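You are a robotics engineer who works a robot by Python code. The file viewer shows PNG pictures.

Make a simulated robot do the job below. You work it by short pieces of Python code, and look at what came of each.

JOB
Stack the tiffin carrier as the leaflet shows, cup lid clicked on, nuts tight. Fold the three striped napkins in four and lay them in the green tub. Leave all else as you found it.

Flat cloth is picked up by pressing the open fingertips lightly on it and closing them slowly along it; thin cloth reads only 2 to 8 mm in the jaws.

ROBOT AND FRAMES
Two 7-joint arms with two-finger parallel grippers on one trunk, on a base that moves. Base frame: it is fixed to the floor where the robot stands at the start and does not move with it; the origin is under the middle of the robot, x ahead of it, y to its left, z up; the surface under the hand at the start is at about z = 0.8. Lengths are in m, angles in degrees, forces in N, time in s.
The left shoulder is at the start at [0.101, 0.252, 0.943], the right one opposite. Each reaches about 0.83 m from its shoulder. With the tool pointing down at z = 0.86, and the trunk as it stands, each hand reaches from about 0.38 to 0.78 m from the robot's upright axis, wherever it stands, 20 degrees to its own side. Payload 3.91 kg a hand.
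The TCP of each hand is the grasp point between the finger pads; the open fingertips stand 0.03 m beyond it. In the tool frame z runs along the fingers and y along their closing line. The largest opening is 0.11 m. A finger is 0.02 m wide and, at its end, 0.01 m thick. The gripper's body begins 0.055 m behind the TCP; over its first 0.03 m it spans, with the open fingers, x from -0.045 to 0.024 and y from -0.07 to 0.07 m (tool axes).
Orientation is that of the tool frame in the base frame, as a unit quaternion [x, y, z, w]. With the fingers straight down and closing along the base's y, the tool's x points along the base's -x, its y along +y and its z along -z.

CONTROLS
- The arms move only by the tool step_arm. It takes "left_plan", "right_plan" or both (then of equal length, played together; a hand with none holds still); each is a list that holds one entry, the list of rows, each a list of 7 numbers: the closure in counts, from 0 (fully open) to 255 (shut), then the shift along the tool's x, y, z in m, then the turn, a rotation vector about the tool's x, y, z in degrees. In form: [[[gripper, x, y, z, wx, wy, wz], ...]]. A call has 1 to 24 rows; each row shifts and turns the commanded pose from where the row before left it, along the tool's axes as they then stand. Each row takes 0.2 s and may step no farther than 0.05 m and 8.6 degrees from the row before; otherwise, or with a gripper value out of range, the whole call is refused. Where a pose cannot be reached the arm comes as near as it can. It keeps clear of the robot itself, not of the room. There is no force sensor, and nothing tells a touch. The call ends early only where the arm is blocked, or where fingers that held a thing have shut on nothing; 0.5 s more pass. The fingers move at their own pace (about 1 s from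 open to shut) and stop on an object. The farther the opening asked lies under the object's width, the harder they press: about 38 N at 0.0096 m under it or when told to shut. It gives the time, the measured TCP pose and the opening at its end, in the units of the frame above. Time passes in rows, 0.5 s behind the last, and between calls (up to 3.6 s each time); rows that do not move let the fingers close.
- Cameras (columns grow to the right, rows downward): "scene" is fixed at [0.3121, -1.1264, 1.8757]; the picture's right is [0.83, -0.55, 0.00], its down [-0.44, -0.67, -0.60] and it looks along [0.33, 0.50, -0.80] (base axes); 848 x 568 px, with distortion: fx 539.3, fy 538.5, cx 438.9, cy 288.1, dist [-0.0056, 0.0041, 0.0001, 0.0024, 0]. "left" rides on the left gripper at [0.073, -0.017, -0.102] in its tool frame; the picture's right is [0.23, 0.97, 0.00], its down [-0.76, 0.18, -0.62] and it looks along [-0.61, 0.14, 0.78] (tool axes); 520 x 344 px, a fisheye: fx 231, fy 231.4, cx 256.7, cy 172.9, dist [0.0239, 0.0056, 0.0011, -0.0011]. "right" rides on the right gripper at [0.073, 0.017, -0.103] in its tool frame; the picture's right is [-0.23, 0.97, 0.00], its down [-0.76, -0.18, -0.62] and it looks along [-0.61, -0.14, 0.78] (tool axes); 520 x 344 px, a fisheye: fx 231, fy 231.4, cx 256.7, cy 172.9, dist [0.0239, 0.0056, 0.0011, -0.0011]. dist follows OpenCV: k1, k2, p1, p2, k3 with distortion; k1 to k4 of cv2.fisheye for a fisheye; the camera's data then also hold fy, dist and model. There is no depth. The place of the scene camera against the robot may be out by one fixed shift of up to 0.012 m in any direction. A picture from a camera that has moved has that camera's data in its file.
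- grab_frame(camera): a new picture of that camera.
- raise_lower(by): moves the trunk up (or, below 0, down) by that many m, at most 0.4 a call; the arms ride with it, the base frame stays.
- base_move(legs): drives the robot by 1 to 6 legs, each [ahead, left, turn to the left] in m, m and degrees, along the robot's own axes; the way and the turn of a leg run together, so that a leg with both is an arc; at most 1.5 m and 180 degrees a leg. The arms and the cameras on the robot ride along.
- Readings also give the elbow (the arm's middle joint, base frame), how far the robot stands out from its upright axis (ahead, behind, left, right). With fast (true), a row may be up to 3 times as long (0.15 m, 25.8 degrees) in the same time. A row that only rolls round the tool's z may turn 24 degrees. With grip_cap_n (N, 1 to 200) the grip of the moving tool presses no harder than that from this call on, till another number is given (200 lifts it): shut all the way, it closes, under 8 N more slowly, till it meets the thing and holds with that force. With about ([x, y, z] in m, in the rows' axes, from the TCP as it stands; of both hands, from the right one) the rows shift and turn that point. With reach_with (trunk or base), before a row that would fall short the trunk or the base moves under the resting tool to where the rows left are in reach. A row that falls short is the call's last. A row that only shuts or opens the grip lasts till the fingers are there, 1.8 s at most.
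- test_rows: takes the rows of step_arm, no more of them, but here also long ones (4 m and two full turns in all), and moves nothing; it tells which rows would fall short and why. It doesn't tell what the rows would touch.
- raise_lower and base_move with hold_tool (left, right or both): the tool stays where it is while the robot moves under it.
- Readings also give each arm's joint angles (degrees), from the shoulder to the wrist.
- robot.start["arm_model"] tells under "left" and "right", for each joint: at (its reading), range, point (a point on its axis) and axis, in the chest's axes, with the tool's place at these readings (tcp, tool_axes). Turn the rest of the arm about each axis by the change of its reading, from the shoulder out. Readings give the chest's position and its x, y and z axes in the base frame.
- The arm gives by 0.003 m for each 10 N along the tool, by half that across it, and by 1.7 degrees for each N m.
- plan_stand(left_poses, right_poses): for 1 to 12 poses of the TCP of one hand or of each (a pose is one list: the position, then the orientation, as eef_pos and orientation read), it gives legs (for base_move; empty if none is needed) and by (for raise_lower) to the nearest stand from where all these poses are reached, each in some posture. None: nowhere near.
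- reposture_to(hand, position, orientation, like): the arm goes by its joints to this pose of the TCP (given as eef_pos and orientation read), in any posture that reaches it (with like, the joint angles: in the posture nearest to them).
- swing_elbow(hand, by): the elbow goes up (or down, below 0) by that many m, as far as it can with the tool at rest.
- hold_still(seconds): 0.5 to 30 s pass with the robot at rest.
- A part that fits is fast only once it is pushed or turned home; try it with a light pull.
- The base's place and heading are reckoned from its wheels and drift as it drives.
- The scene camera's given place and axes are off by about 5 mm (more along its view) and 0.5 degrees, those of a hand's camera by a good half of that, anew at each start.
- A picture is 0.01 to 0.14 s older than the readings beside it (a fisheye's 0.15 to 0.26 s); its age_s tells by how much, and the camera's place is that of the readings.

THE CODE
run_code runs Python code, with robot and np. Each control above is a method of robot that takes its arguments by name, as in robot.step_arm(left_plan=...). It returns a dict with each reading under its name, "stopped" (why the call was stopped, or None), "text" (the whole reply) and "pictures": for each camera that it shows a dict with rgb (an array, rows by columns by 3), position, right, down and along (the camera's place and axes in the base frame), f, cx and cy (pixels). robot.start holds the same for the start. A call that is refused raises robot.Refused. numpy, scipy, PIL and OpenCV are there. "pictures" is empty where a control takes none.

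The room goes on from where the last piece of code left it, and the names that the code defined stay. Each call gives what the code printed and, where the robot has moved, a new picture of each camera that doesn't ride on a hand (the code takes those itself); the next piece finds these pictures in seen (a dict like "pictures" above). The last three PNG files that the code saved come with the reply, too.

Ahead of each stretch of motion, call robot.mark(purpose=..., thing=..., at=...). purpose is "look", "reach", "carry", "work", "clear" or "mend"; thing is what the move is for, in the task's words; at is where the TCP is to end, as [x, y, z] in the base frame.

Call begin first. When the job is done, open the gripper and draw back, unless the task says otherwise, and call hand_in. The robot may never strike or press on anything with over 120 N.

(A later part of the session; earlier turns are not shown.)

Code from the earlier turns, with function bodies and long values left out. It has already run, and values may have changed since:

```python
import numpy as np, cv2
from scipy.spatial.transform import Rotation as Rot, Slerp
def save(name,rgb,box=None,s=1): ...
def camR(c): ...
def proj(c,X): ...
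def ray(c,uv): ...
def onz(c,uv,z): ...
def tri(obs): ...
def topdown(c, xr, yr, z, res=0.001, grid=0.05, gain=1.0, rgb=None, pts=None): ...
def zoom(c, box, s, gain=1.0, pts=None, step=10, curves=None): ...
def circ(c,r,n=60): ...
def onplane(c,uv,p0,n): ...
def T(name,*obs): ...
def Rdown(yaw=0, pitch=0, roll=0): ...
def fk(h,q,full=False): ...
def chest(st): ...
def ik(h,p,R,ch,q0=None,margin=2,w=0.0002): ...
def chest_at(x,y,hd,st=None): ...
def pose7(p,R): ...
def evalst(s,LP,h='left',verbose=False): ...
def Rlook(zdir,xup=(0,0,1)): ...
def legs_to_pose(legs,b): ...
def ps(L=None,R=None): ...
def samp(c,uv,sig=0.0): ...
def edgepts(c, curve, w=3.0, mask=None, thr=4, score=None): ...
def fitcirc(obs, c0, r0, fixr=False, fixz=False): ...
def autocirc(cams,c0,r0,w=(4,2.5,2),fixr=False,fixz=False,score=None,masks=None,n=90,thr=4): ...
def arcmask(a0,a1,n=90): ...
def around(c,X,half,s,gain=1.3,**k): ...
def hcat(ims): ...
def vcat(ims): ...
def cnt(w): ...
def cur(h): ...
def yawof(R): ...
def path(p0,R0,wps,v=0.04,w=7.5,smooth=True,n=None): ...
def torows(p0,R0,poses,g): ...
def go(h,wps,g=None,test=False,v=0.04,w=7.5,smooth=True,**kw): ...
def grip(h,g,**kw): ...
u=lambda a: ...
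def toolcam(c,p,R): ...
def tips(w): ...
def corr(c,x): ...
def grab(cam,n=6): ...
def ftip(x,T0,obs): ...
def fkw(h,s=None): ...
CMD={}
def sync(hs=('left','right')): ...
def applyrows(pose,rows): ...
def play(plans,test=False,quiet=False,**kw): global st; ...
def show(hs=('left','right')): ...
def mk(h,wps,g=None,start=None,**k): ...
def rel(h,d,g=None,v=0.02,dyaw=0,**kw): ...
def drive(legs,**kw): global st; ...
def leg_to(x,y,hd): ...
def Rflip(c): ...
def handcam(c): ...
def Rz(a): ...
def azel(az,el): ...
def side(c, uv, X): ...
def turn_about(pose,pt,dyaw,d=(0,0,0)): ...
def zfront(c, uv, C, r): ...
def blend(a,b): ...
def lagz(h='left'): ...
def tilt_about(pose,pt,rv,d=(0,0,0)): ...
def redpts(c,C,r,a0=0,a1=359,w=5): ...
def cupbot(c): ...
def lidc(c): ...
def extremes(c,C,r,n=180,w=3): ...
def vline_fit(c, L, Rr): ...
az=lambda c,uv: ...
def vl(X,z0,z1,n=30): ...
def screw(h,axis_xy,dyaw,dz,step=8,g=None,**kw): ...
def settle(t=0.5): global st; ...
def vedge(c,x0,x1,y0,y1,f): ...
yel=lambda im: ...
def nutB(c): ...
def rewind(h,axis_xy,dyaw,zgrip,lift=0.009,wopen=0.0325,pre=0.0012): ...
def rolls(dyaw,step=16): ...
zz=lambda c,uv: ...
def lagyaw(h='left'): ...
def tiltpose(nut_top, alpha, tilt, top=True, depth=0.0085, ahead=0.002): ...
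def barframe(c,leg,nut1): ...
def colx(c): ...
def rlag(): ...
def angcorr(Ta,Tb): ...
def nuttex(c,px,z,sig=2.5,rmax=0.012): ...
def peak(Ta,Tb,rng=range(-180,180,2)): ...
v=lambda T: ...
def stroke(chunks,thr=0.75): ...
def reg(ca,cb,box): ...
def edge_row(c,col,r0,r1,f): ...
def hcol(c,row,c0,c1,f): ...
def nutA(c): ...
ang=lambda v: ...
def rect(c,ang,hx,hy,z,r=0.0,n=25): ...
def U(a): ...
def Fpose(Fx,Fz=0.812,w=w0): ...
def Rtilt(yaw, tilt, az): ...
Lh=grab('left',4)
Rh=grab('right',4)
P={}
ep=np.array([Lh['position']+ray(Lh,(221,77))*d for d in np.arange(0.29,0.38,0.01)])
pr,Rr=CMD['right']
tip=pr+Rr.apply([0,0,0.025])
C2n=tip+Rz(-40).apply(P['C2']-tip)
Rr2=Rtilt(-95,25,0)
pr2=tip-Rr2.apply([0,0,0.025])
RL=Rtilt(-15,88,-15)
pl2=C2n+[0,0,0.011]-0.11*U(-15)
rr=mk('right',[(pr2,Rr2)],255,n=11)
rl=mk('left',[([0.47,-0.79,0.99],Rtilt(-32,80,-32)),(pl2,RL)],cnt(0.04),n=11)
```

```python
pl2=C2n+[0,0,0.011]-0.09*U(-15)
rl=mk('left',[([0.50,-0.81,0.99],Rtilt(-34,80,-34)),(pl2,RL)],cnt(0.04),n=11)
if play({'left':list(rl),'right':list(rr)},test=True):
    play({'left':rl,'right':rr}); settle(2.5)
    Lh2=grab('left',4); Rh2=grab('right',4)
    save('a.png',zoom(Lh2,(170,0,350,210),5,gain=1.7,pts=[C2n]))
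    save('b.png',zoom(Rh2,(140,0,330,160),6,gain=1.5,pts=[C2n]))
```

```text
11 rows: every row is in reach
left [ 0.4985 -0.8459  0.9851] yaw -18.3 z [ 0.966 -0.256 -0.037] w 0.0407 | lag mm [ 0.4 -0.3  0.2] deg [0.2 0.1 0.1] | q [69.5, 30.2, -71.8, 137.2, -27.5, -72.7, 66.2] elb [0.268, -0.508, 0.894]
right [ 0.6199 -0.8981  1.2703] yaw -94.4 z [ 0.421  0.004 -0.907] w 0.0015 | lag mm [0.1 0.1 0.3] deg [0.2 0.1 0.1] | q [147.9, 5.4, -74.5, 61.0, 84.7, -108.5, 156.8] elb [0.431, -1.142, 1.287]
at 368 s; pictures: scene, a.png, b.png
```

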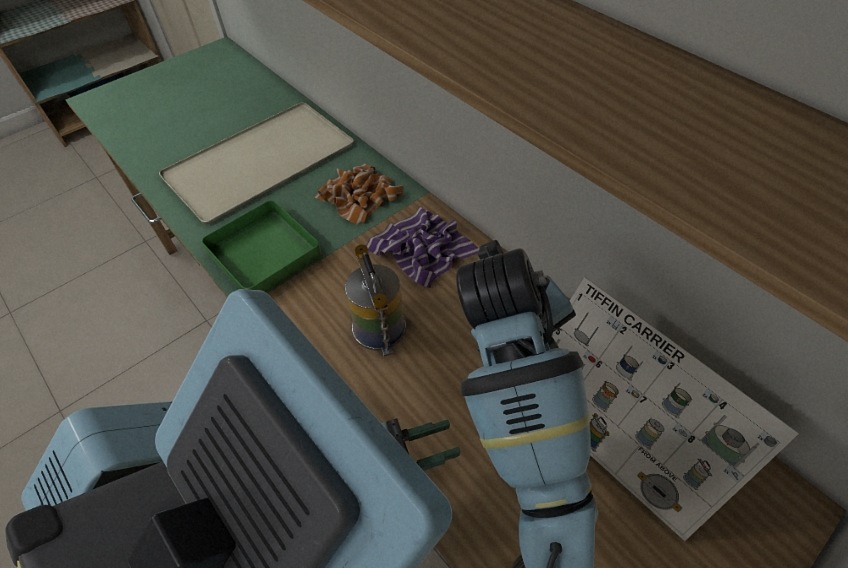

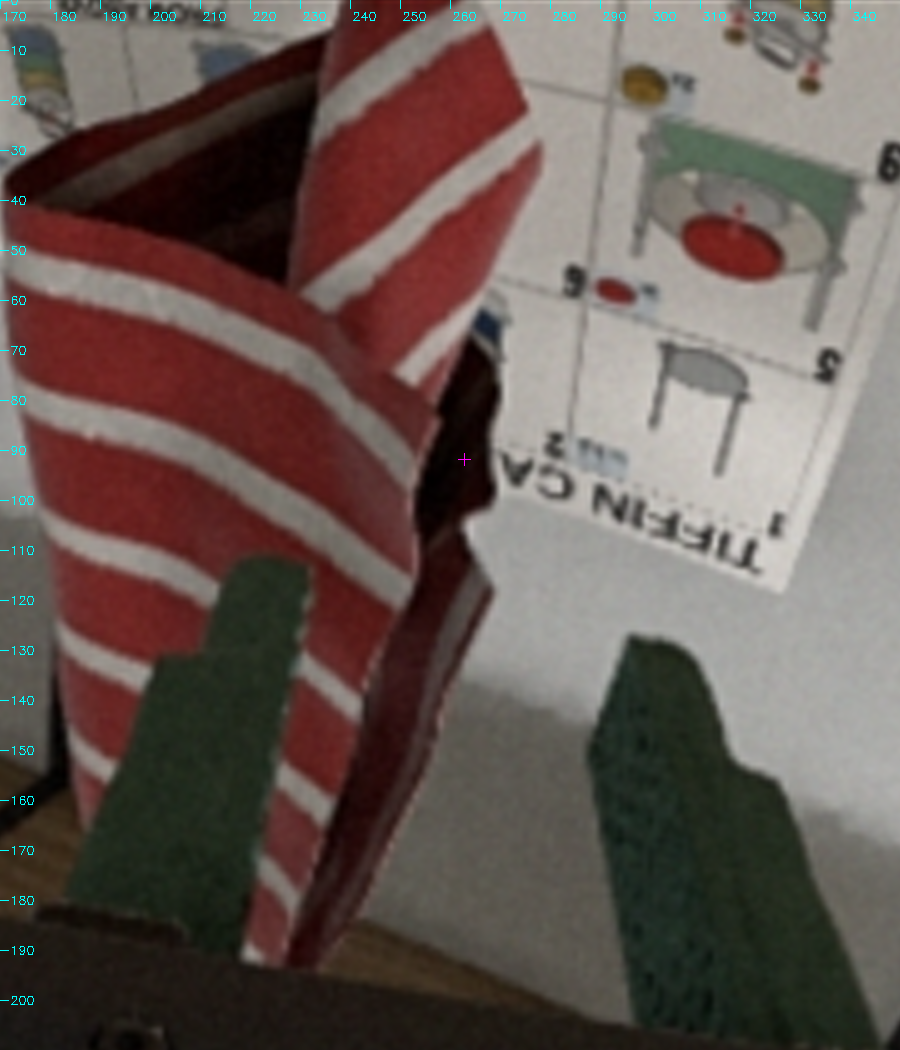

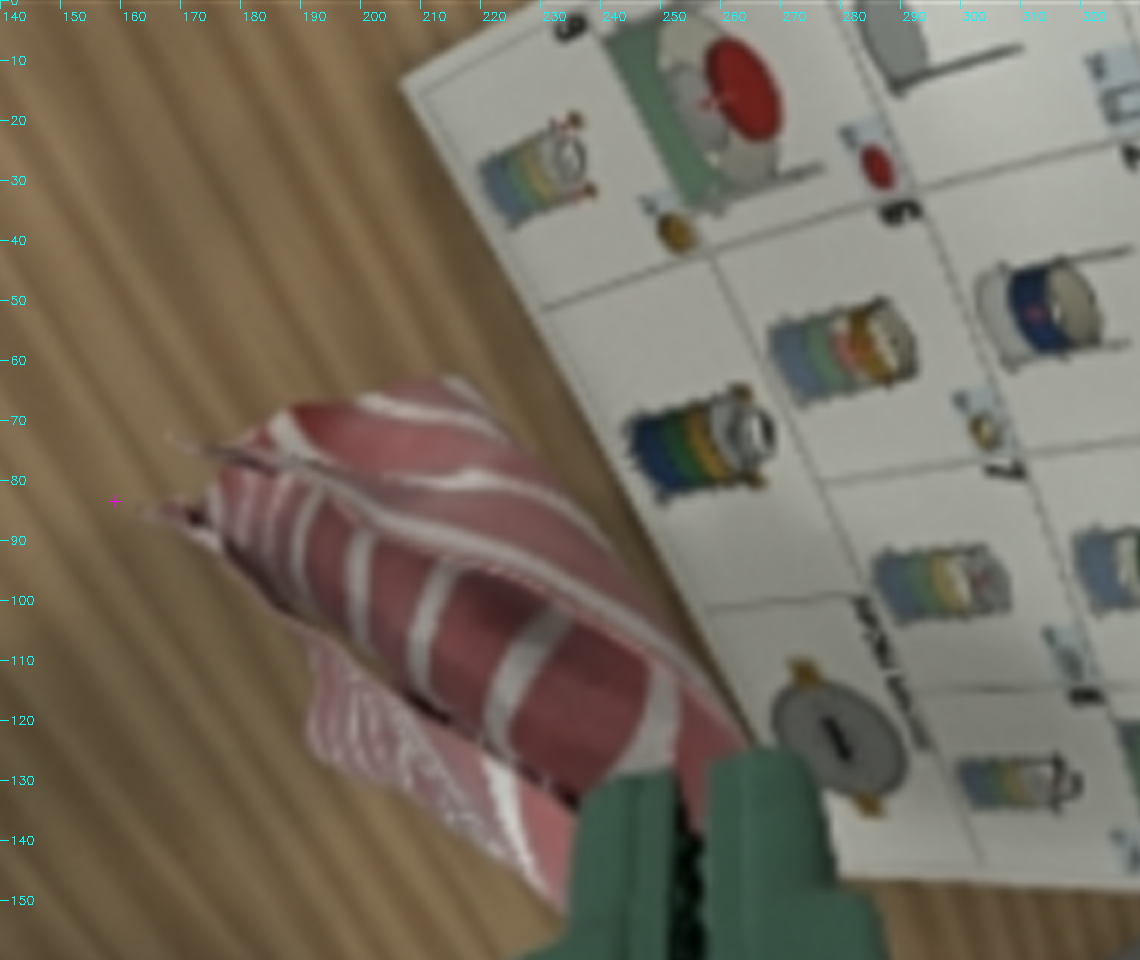

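```python
C4=T('C4',(Lh2,(268.7,118.5)),(Rh2,(168,72.5)))
C2=T('C2',(Lh2,(257.3,83)),(Rh2,(163,85.5)))
T('s2 end',(Lh2,(262.5,103)),(Rh2,(185.5,70.5)))
T('s3 end',(Lh2,(269,100)),(Rh2,(200,66.5)))
T('s4 end',(Lh2,(270,78)),(Rh2,(215,63.5)))
T('pleat',(Lh2,(171,39)),(Rh2,(191.5,122)))
save('a.png',zoom(Lh2,(230,60,300,150),11,gain=3))
save('b.png',zoom(Rh2,(158,55,218,110),16,gain=1.6))
```

```text
C4 [ 0.6049 -0.8583  1.004 ] [array([1.3, 0.3]), array([0.3, 0.9])]
C2 [ 0.5889 -0.8757  0.9686] [array([0.4, 0. ]), array([0. , 0.2])]
s2 end [ 0.6298 -0.87    0.9985] [array([3.1, 0.5]), array([0.5, 2.1])]
s3 end [ 0.6528 -0.8703  1.0007] [array([-0., -0.]), array([-0., -0.])]
s4 end [ 0.6802 -0.8791  0.9806] [array([0.6, 0.1]), array([0.1, 0.5])]
pleat [ 0.601  -0.9689  0.9453] [array([ 6.3, -1.1]), array([-0.4,  3.4])]
at 368 s; pictures: a.png, b.png
```

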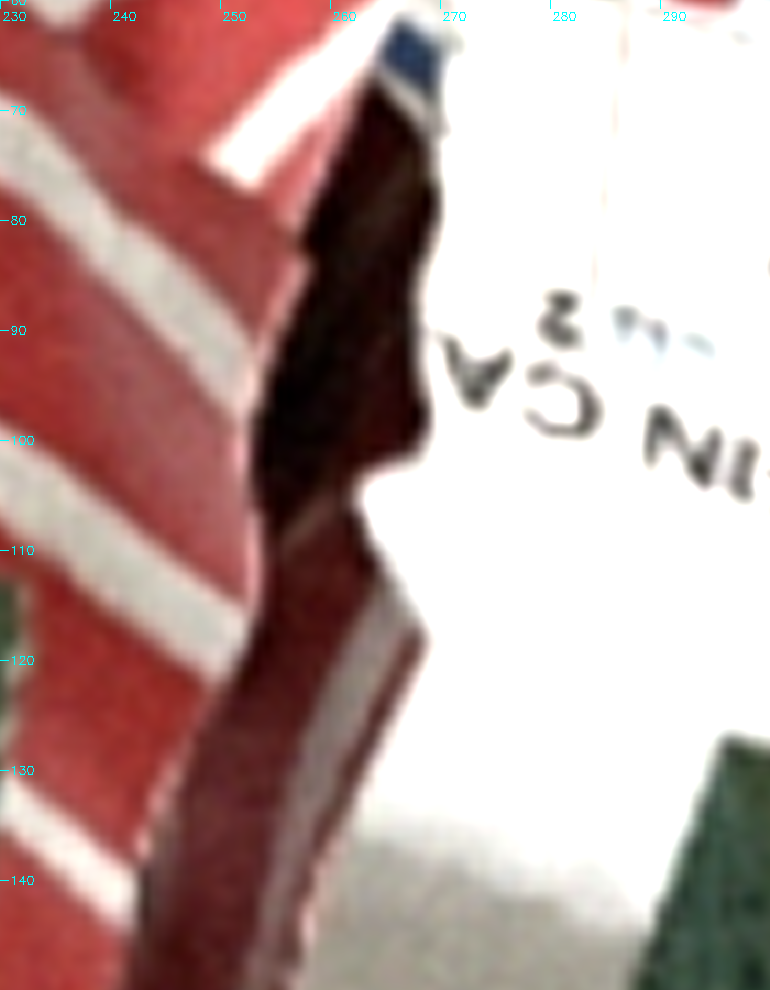

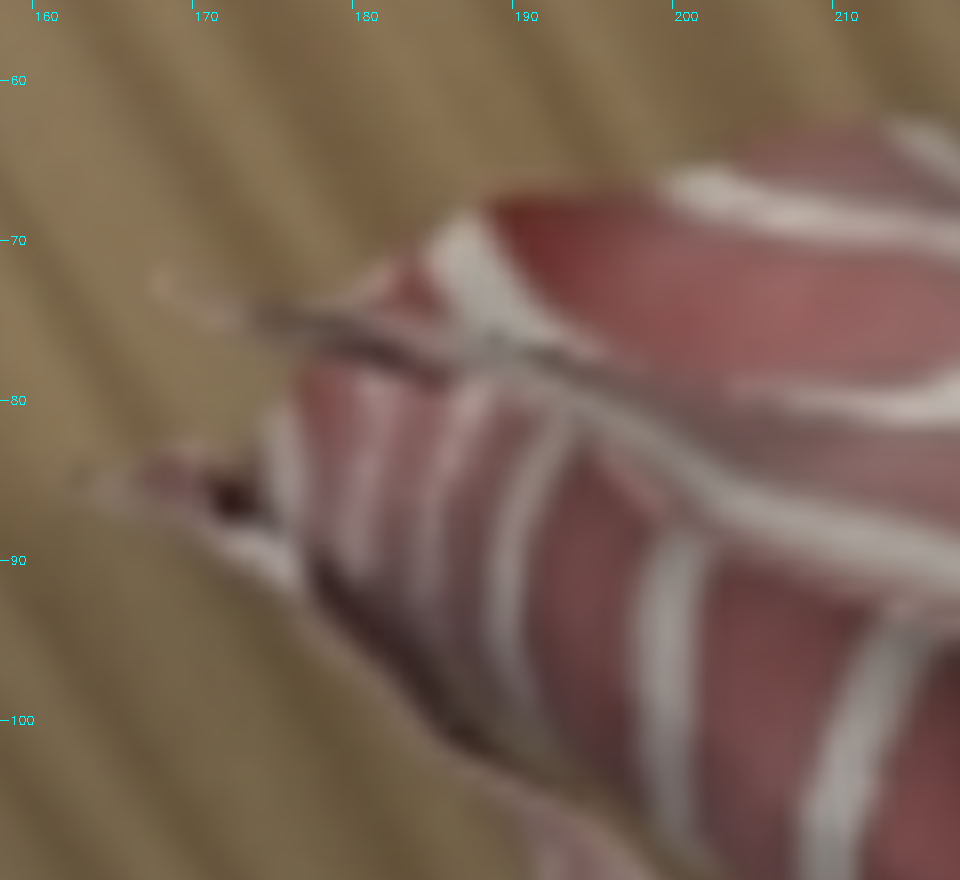

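```python
RL2=Rtilt(-18,83,-18); zl=RL2.as_matrix()[:,2]
tipT=np.array([0.6049,-0.8583,1.004])+0.027*U(-18)+0.003*U(72)+[0,0,0.008]
pg=tipT-0.031*zl
robot.mark(purpose="reach",thing="red striped napkin",at=[float(x) for x in pg])
go('left',[(pg-0.05*zl,RL2,0.025),(pg,RL2,0.015)],cnt(0.026)); settle()
Lh3=grab('left',3); Rh3=grab('right',3)
save('a.png',zoom(Lh3,(190,60,330,210),6,gain=2.2))
save('b.png',zoom(Rh3,(120,30,260,150),7,gain=1.5))
```

```text
left [ 0.6022 -0.8549  1.0152] yaw -15.9 z [ 0.945 -0.306 -0.117] w 0.0266 | lag mm [-0.  -0.6 -0.6] deg [-0.3 -0.2  0.1] | q [81.7, 26.3, -65.3, 120.6, -6.4, -62.3, 62.5] elb [0.321, -0.522, 0.941]
at 371 s; pictures: scene, a.png, b.png
```

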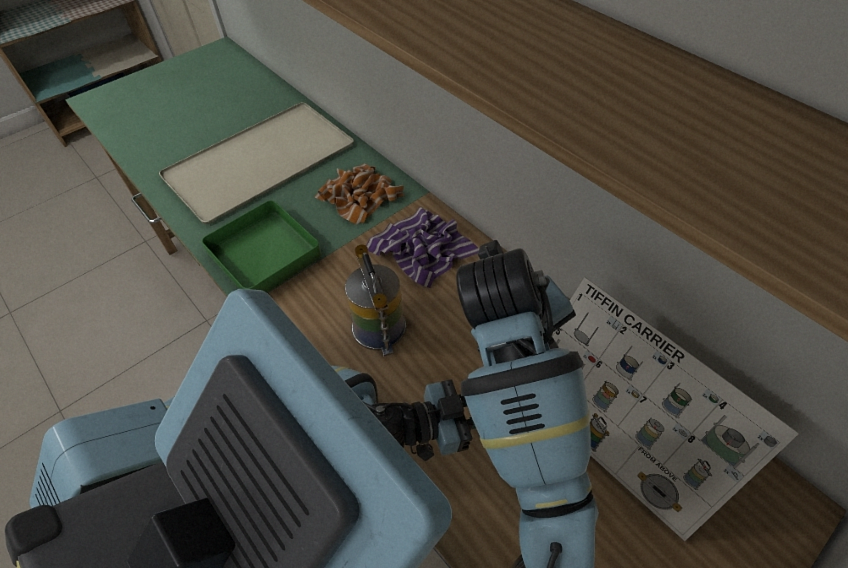

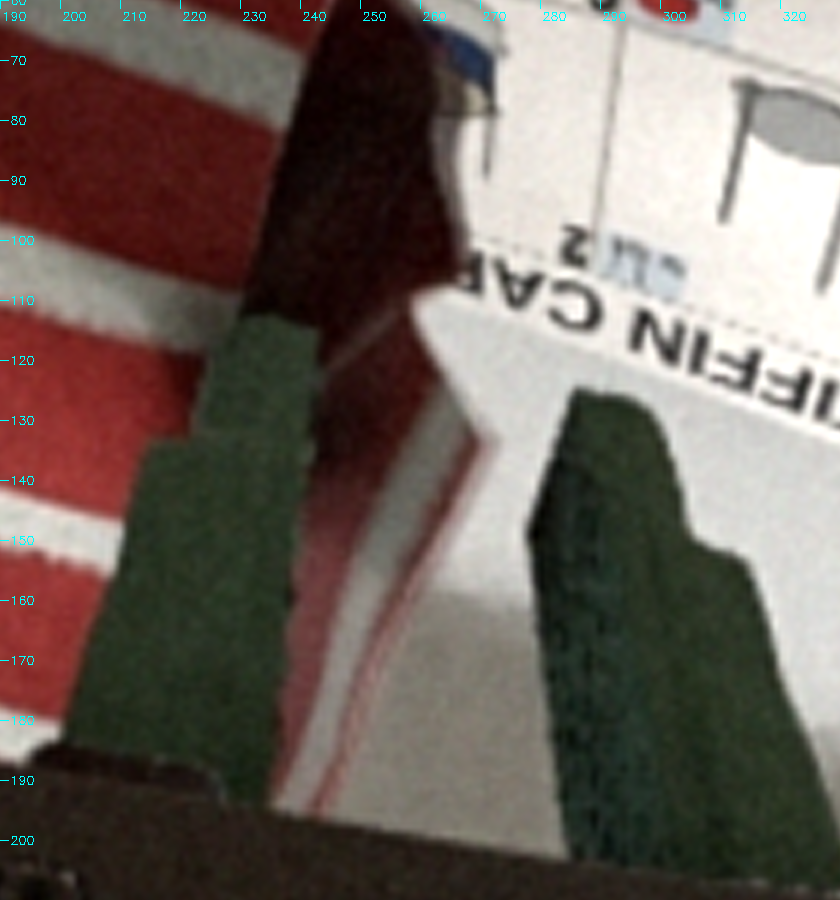

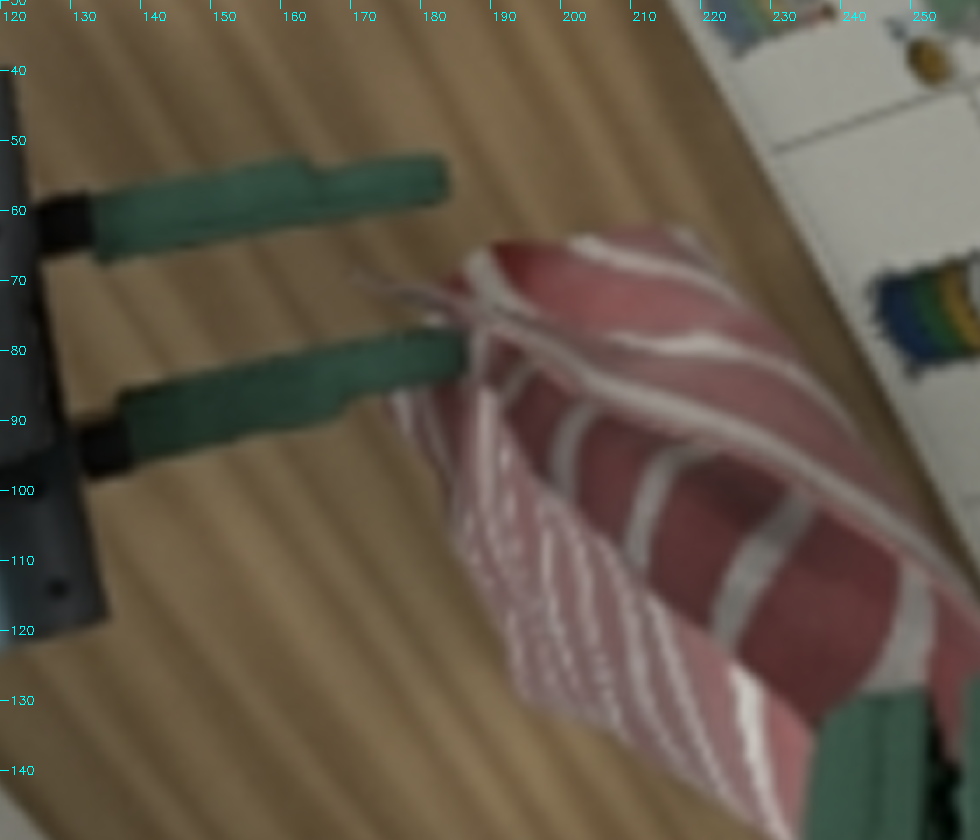

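```python
play({'left':[[255,0,0,0.002,0,0,0],[255,0,0,0,0,0,0]]}); settle()
Lh4=grab('left',3); Rh4=grab('right',3)
save('a.png',hcat([zoom(Lh4,(190,60,330,210),5,gain=2.2),zoom(Rh4,(120,30,260,150),6,gain=1.5)]))
show()
```

```text
left [ 0.6047 -0.8546  1.0153] yaw -18.0 z [ 0.944 -0.306 -0.126] w 0.0015 | lag mm [ 0.6  0.3 -0.2] deg [0.1 0.2 0.1] | q [82.1, 26.1, -65.3, 120.2, -5.6, -62.5, 62.1] elb [0.3229, -0.5221, 0.943]
left [ 0.6044 -0.8547  1.0156] yaw -18.0 z [ 0.944 -0.306 -0.126] w 0.0015 | lag mm [0.3 0.2 0.1] deg [0.1 0.2 0.1] | q [82.1, 26.1, -65.3, 120.2, -5.6, -62.5, 62.1] elb [0.3229, -0.5221, 0.943]
right [ 0.6198 -0.8981  1.2702] yaw -94.3 z [ 0.419  0.003 -0.908] w 0.0015 | lag mm [-0.   0.1  0.2] deg [0.1 0.2 0.2] | q [147.8, 5.5, -74.6, 61.1, 84.7, -108.5, 156.8] elb [0.431, -1.142, 1.287]
at 374 s; pictures: scene, a.png
```

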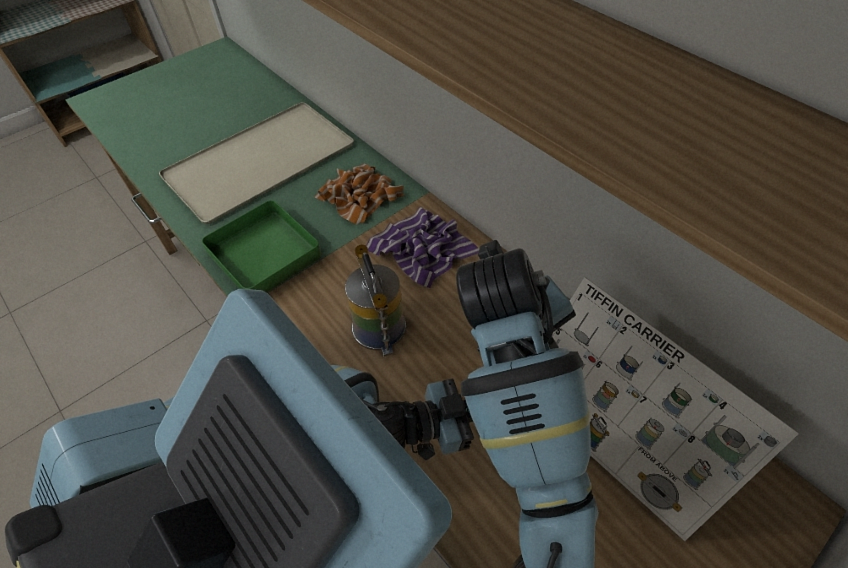

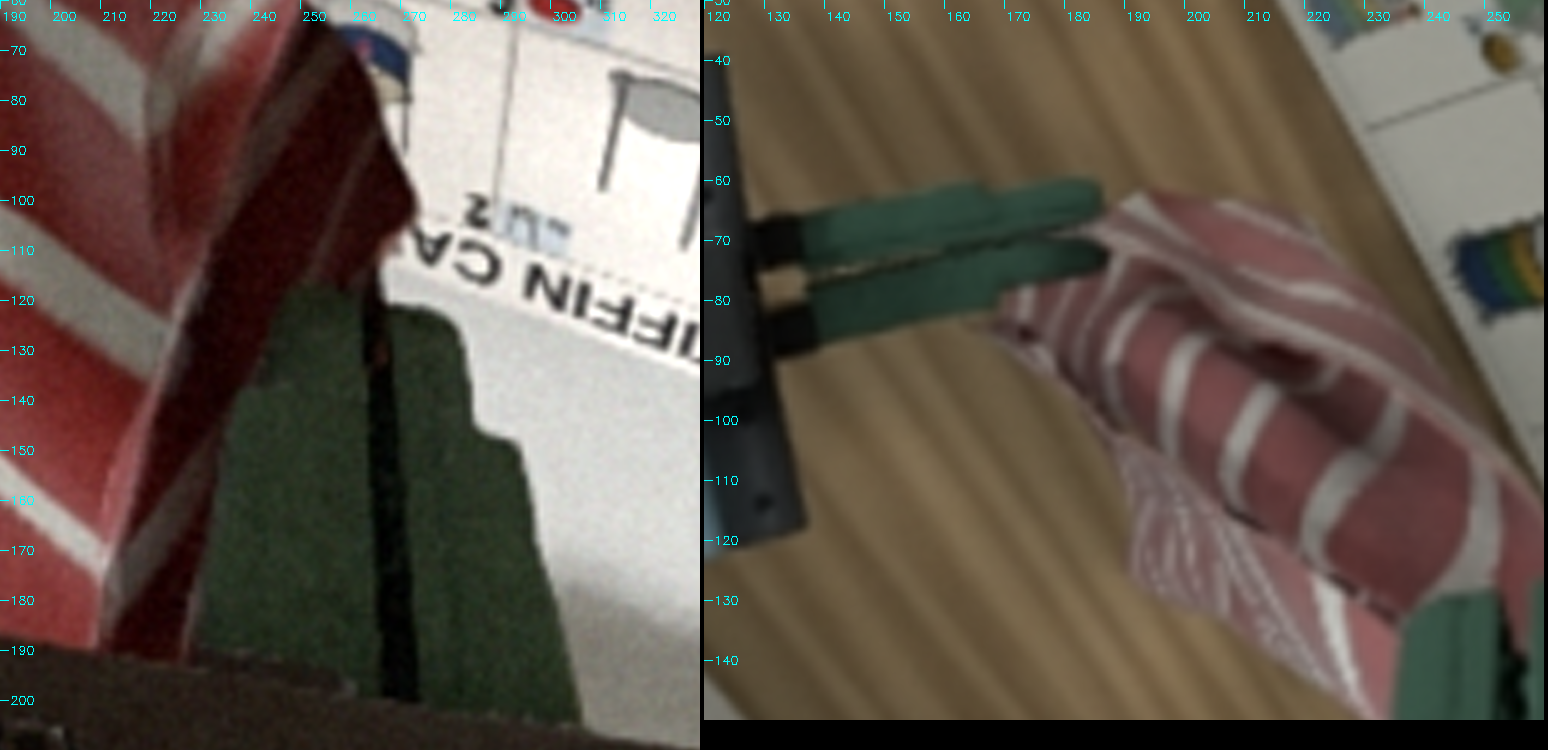

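```python
EX=U(8.7); EY=U(98.7); Z=np.array([0,0,1.])
def Rhand(h,lean_in=0,tilt_fwd=0,ang=8.7):
    # fingers down, camera on the outer side, closing along the fold direction; tips leaned inward / forward
    yaw=ang-90 if h=='left' else ang+90
    return Rot.from_rotvec(np.radians(tilt_fwd)*U(ang-90))*Rdown(yaw,lean_in)
def tipof(h,d=0.025): p,R=cur(h); return p+R.apply([0,0,d])
def attip(tp,R,d=0.025): return (np.array(tp,float)-R.apply([0,0,d]),R)
print(tipof('left'),tipof('right'))
cen=np.array([0.60,-0.86,1.15])
wl=[attip([0.615,-0.80,1.07],Rtilt(-48,60,-25)),attip(cen+0.115*EY,Rhand('left',10,30))]
wr=[attip([0.625,-0.93,1.235],Rtilt(-30,27,5)),attip([0.62,-0.965,1.19],Rtilt(35,28,10)),attip(cen-0.115*EY,Rhand('right',0,30))]
rr=mk('right',wr,255,w=8); rl=mk('left',wl,255,n=len(rr))
ds=[np.linalg.norm((lambda a:a[0]+a[1].apply([0,0,.025]))(applyrows(CMD['left'],rl[:k]))-(lambda a:a[0]+a[1].apply([0,0,.025]))(applyrows(CMD['right'],rr[:k]))) for k in range(1,len(rr)+1)]
print(np.round(ds,3))
if play({'left':list(rl),'right':list(rr)},test=True):
    robot.mark(purpose="work",thing="red striped napkin",at=[float(x) for x in wl[-1][0]])
    play({'left':rl,'right':rr}); settle(1.0)
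    Lh=grab('left',3); Rh=grab('right',3); Sh=grab('scene',3)
    save('a.png',zoom(Lh,(60,0,460,240),3,gain=1.6))
    save('b.png',zoom(Rh,(60,0,460,240),3,gain=1.6))
```

```text
[ 0.6279961  -0.86233782  1.01245553] [ 0.63027631 -0.89802184  1.24750108]
[0.236 0.232 0.228 0.223 0.22  0.217 0.214 0.213 0.212 0.21  0.208 0.206
 0.204 0.203 0.203 0.204 0.205 0.207 0.208 0.209 0.211 0.214 0.217 0.221
 0.225 0.229 0.23 ]
27 rows: every row is in reach
left [ 0.5693 -0.7438  1.1721] yaw -86.2 z [ 0.518 -0.097 -0.85 ] w 0.0015 | lag mm [-0.5  0.1  0.8] deg [-0.1 -0.3  0.2] | q [133.9, 34.0, -71.1, 102.4, 83.7, -94.0, -22.7] elb [0.3381, -0.479, 1.2029]
right [ 0.6049 -0.9753  1.1718] yaw 98.8 z [ 0.495  0.079 -0.865] w 0.0015 | lag mm [-0.1  0.3  0.1] deg [ 0.2 -0.1  0.1] | q [140.2, 28.8, -79.4, 98.2, 83.9, -96.6, -22.9] elb [0.4431, -1.273, 1.2339]
at 382 s; pictures: scene, a.png, b.png
```

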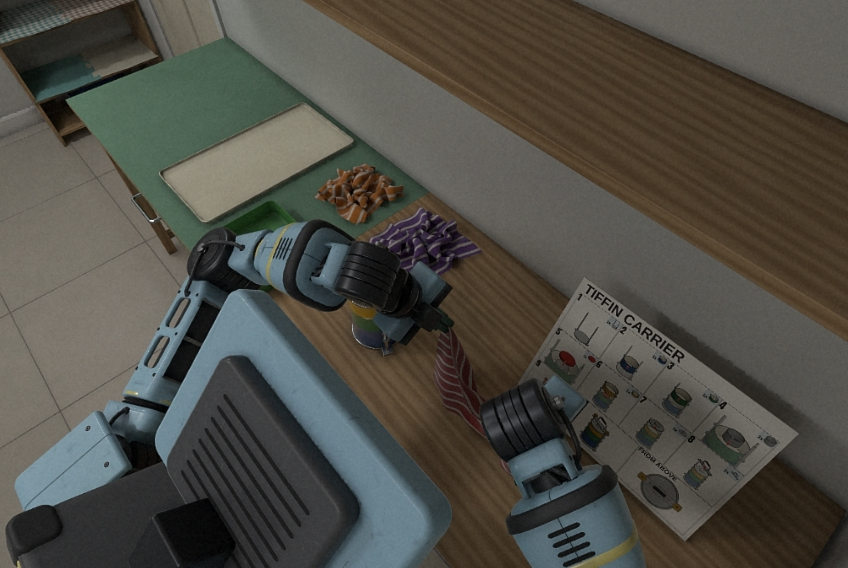

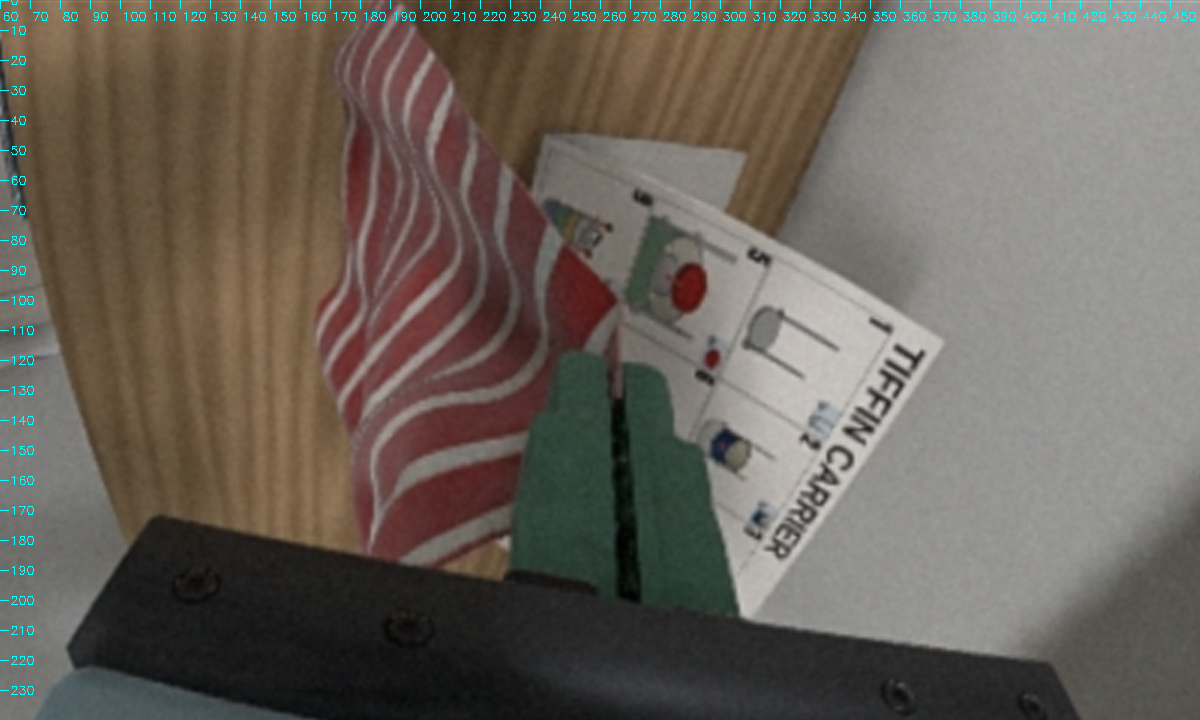

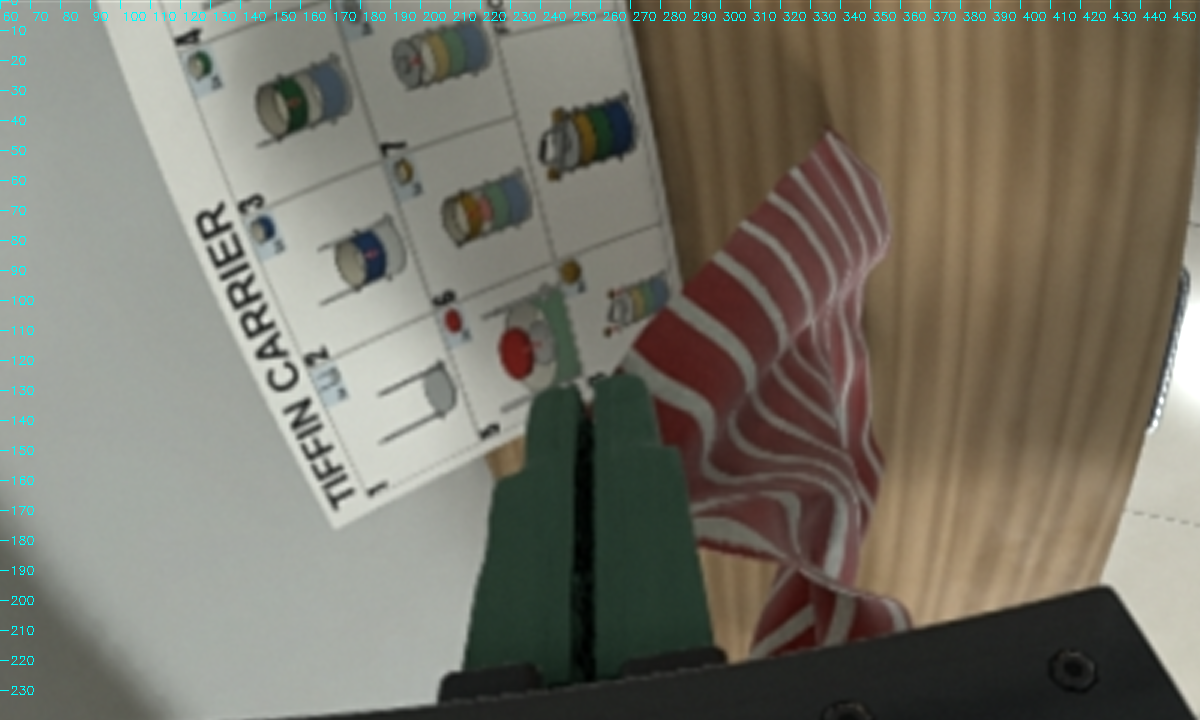

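```python
settle(0.5) if False else None
Lh=grab('left',3); Rh=grab('right',3); Sh=grab('scene',6)
ep=np.array([Rh['position']+ray(Rh,(337,42))*d for d in np.arange(0.3,0.55,0.01)])
save('a.png',hcat([zoom(Lh,(150,0,280,200),5,gain=1.6,curves=[ep]),zoom(Rh,(240,30,380,230),5,gain=1.6)]))
save('b.png',zoom(Sh,(410,300,510,460),6,gain=2))
print(np.c_[ep,proj(Lh,ep)].round(3))
```

```text
[[  0.615  -1.      0.956 179.393 171.688]
 [  0.617  -0.998   0.946 179.18  167.278]
 [  0.619  -0.996   0.937 178.989 162.969]
 [  0.621  -0.994   0.927 178.818 158.757]
 [  0.623  -0.992   0.917 178.665 154.644]
 [  0.625  -0.99    0.908 178.531 150.627]
 [  0.627  -0.989   0.898 178.413 146.705]
 [  0.629  -0.987   0.889 178.31  142.877]
 [  0.631  -0.985   0.879 178.223 139.142]
 [  0.633  -0.983   0.869 178.149 135.498]
 [  0.635  -0.981   0.86  178.089 131.942]
 [  0.637  -0.979   0.85  178.04  128.474]
 [  0.639  -0.977   0.84  178.003 125.092]
 [  0.641  -0.975   0.831 177.977 121.792]
 [  0.643  -0.974   0.821 177.96  118.575]
 [  0.645  -0.972   0.812 177.952 115.438]
 [  0.647  -0.97    0.802 177.953 112.378]
 [  0.649  -0.968   0.792 177.962 109.394]
 [  0.651  -0.966   0.783 177.978 106.484]
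 [  0.653  -0.964   0.773 178.001 103.646]
 [  0.655  -0.962   0.764 178.03  100.878]
 [  0.657  -0.96    0.754 178.065  98.178]
 [  0.659  -0.958   0.744 178.105  95.544]
 [  0.661  -0.957   0.735 178.15   92.975]
 [  0.663  -0.955   0.725 178.2    90.469]
 [  0.664  -0.953   0.715 178.254  88.023]]
at 382 s; pictures: a.png, b.png
```

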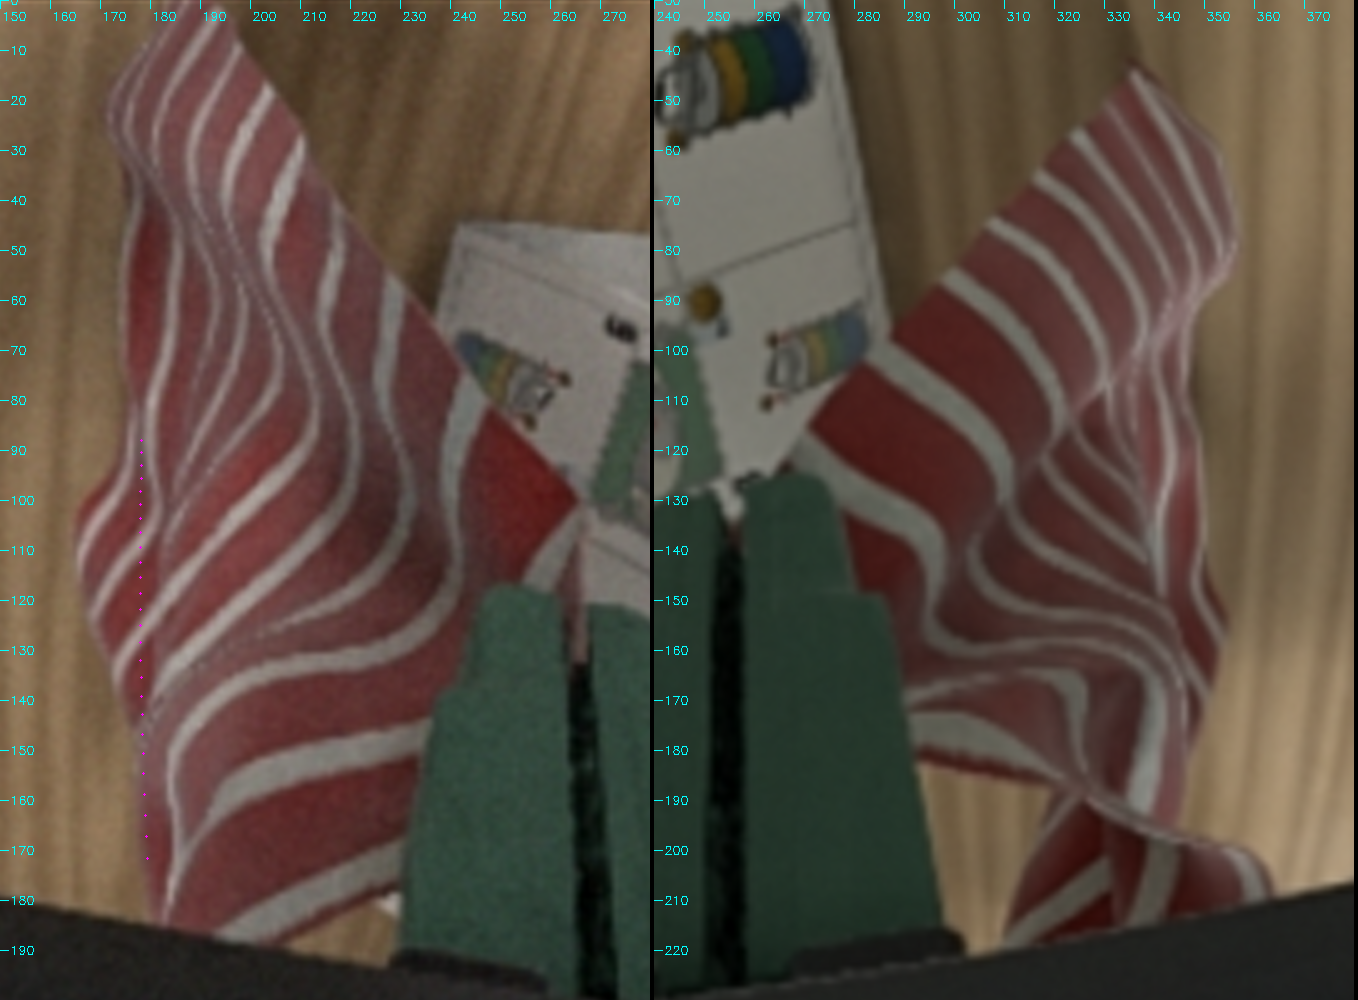

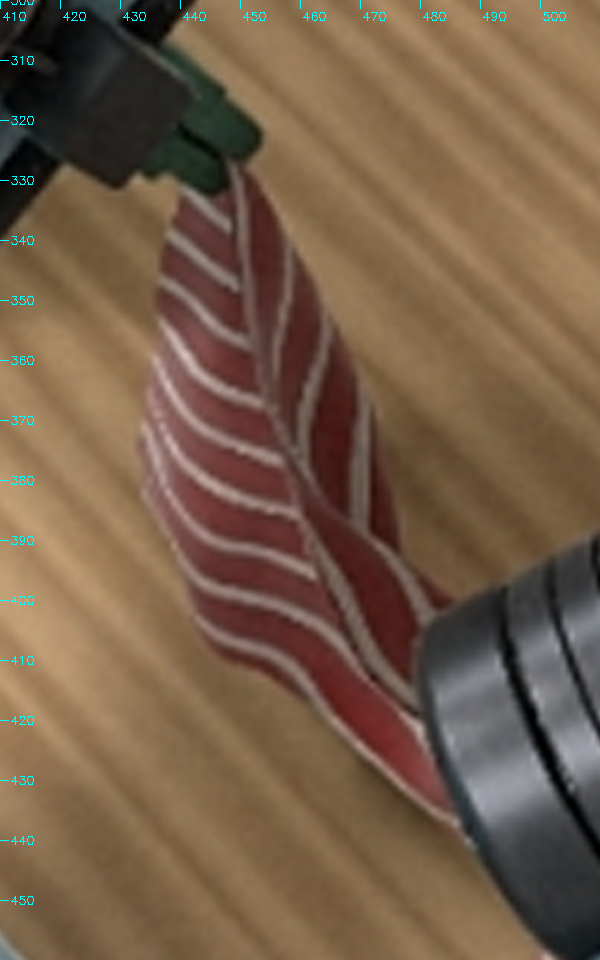

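```python
def pair(cx,z,D,tf=0,ll=0,lr=0,cy=None,ang=8.7,side=0):
    # cx: distance along the counter's inward axis from the work origin
    c=WO+cx*U(ang)+side*U(ang+90)+[0,0,z]
    return {'left':attip(c+D/2*U(ang+90),Rhand('left',ll,tf,ang)),'right':attip(c-D/2*U(ang+90),Rhand('right',lr,tf,ang))}
WO=np.array([0.412,-0.872,0.80])   # counter's front edge on the work line
def both(seq,g=255,v=0.03,w=7.5,n=None,smooth=True,start=None):
    # seq: list of pair dicts (optionally with 'v')
    start=start or CMD
    # common timing
    T=[];prev={h:start[h] for h in('left','right')}
    for s in seq:
        T.append(max([np.linalg.norm(s[h][0]-prev[h][0])/s.get('v',v) for h in prev]+[np.degrees((prev[h][1].inv()*s[h][1]).magnitude())/w for h in prev]+[1e-3])); prev={h:s[h] for h in prev}
    out={}
    for h in('left','right'):
        wps=[];p=start[h][0]
        for s,t in zip(seq,T):
            wps.append((s[h][0],s[h][1],max(np.linalg.norm(s[h][0]-p),1e-7)/t)); p=s[h][0]
        gg=g[h] if isinstance(g,dict) else g
        out[h]=torows(*start[h],path(*start[h],wps,w=1e9,smooth=smooth,n=n or int(np.ceil(sum(T)-1e-6))+((2 if sum(T)>3 else 1) if smooth else 0)),gg)
    return out
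def T2(pl): return play({h:list(r) for h,r in pl.items()},test=True)
for cx,tf in [(0.03,0),(0.03,10),(0.05,10),(0.03,-10)]:
    pl=both([pair(cx,0.30,0.255,tf,8,-10),pair(0.29,0.10,0.255,25,8,-10),pair(0.22,0.12,0.255,30,8,-10),pair(0.10,0.018,0.255,42,8,-10)],v=0.04)
    print(cx,tf); T2(pl)
```

```text
0.03 0
21 rows: every row is in reach
0.03 10
21 rows: every row is in reach
0.05 10
20 rows: every row is in reach
0.03 -10
22 rows: every row is in reach
at 382 s; pictures: scene
```

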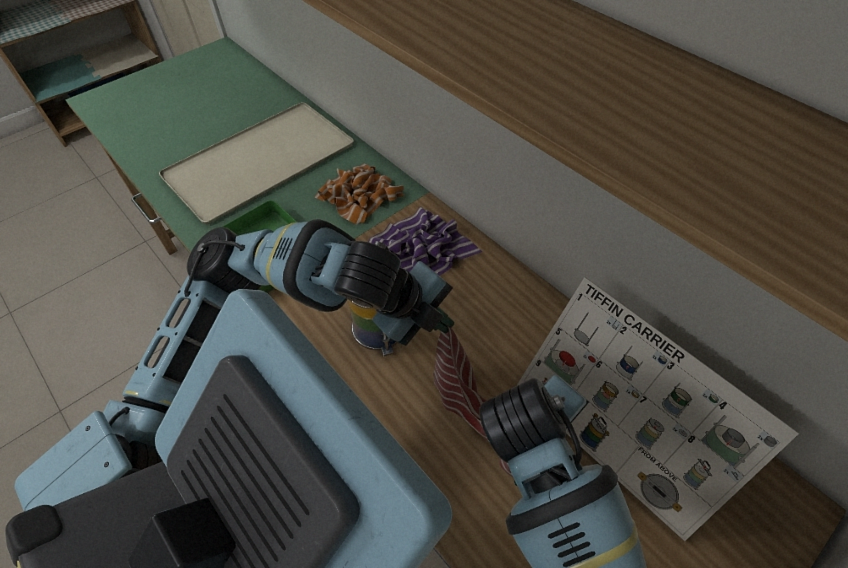

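```python
s0=pair(0.025,0.295,0.255,5,8,-10)
robot.mark(purpose="work",thing="red striped napkin",at=[float(x) for x in s0['left'][0]])
play(both([s0],v=0.022)); settle(1.0)
Lh=grab('left',3); Rh=grab('right',3); Sh=grab('scene',3)
save('a.png',hcat([zoom(Lh,(160,0,360,220),4,gain=1.6),zoom(Rh,(160,0,360,220),4,gain=1.6)]))
```

```text
left [ 0.4144 -0.7393  1.1196] yaw -82.1 z [ 0.109 -0.123 -0.986] w 0.0015 | lag mm [-0.4 -0.2 -0.1] deg [ 0.1 -0.2 -0. ] | q [131.3, 41.9, -67.5, 121.1, 110.9, -102.3, -4.4] elb [0.312, -0.443, 1.187]
right [ 0.4536 -0.9905  1.1198] yaw 98.0 z [ 0.11  -0.156 -0.982] w 0.0015 | lag mm [ 0.4 -0.2  0.3] deg [0.2 0.1 0.2] | q [145.6, 27.3, -85.2, 112.7, 113.3, -105.4, -4.2] elb [0.4341, -1.266, 1.259]
at 386 s; pictures: scene, a.png
```

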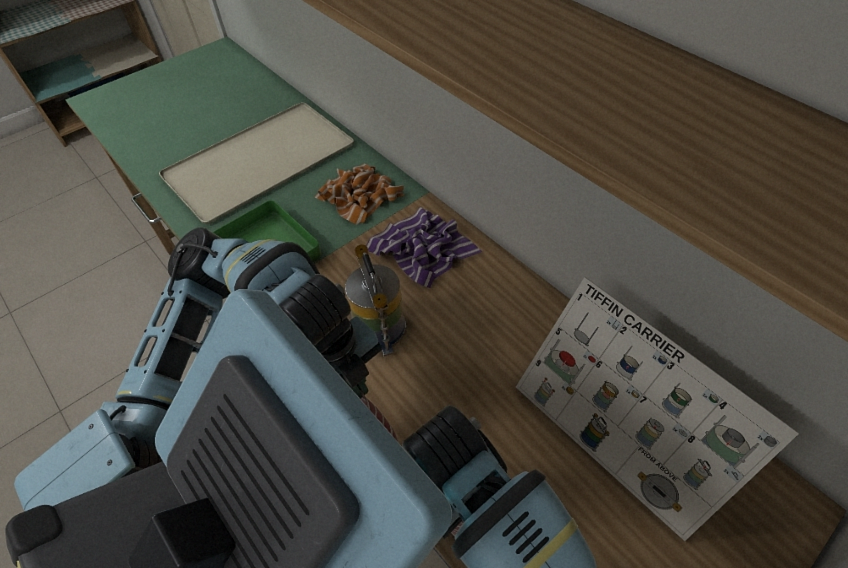

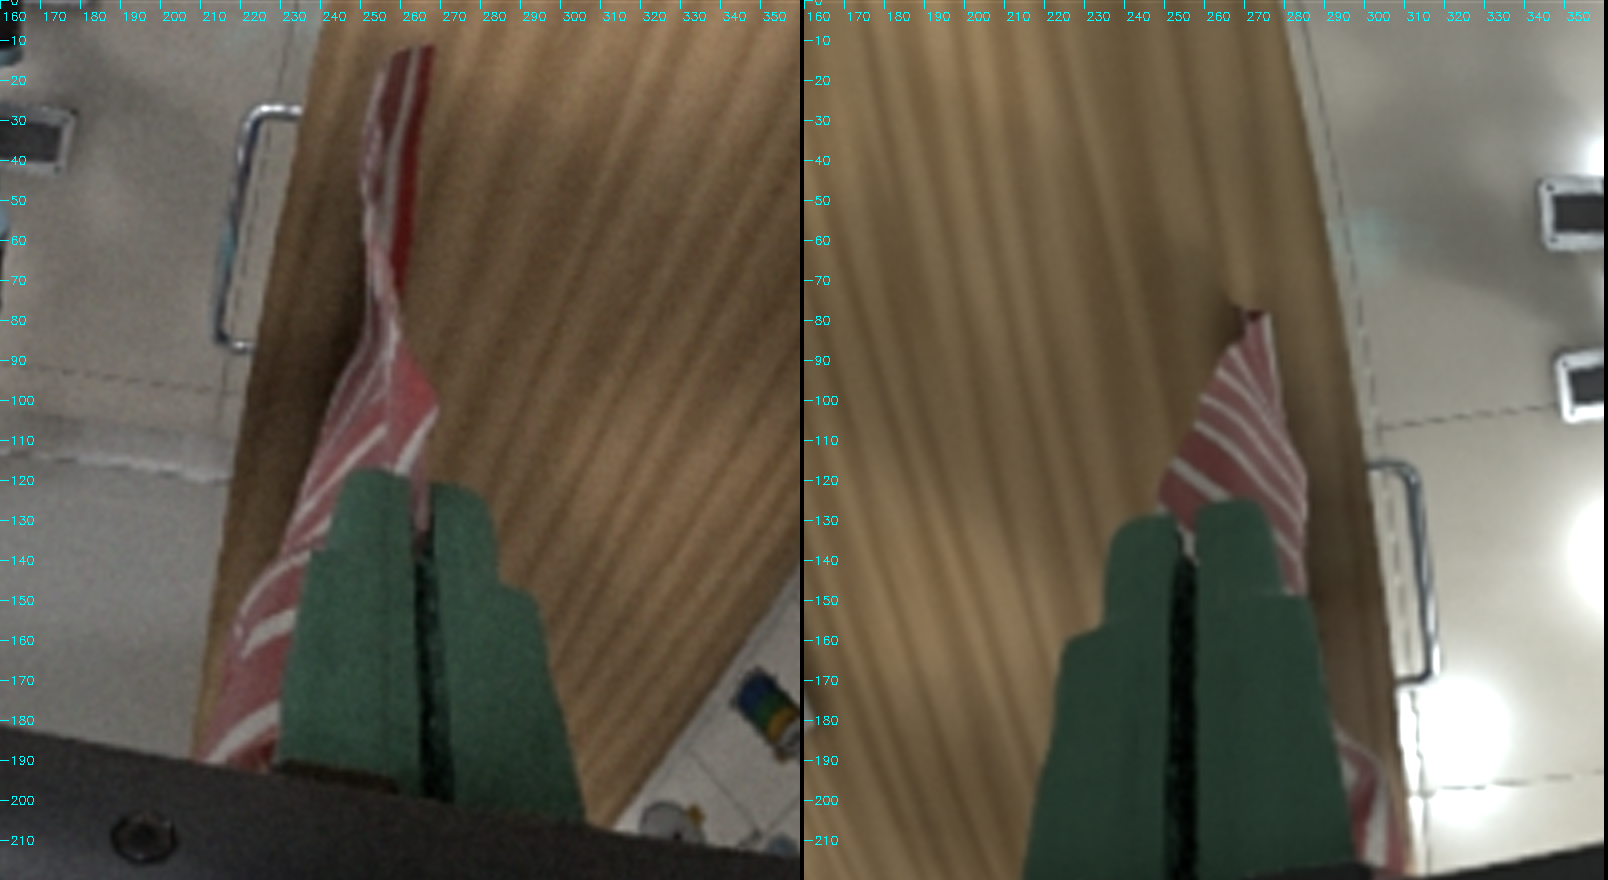

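```python
a,b=tipof('left',0.012),tipof('right',0.005)
ln=np.array([a+(b-a)*t for t in np.linspace(0,1,40)])
save('a.png',hcat([zoom(Lh,(190,90,300,220),6,gain=1.8,curves=[ln]),zoom(Rh,(220,90,330,230),6,gain=1.8,curves=[ln]),zoom(Sh,(340,360,420,460),6,gain=2,curves=[ln])]))
for z in (0.82,0.83,0.84): print(onz(Lh,(268,11),z).round(3),onz(Rh,(268,76),z).round(3))
```

```text
[ 0.431 -0.696  0.82 ] [ 0.473 -1.008  0.82 ]
[ 0.43  -0.695  0.83 ] [ 0.473 -1.009  0.83 ]
[ 0.428 -0.694  0.84 ] [ 0.472 -1.01   0.84 ]
at 386 s; pictures: a.png
```

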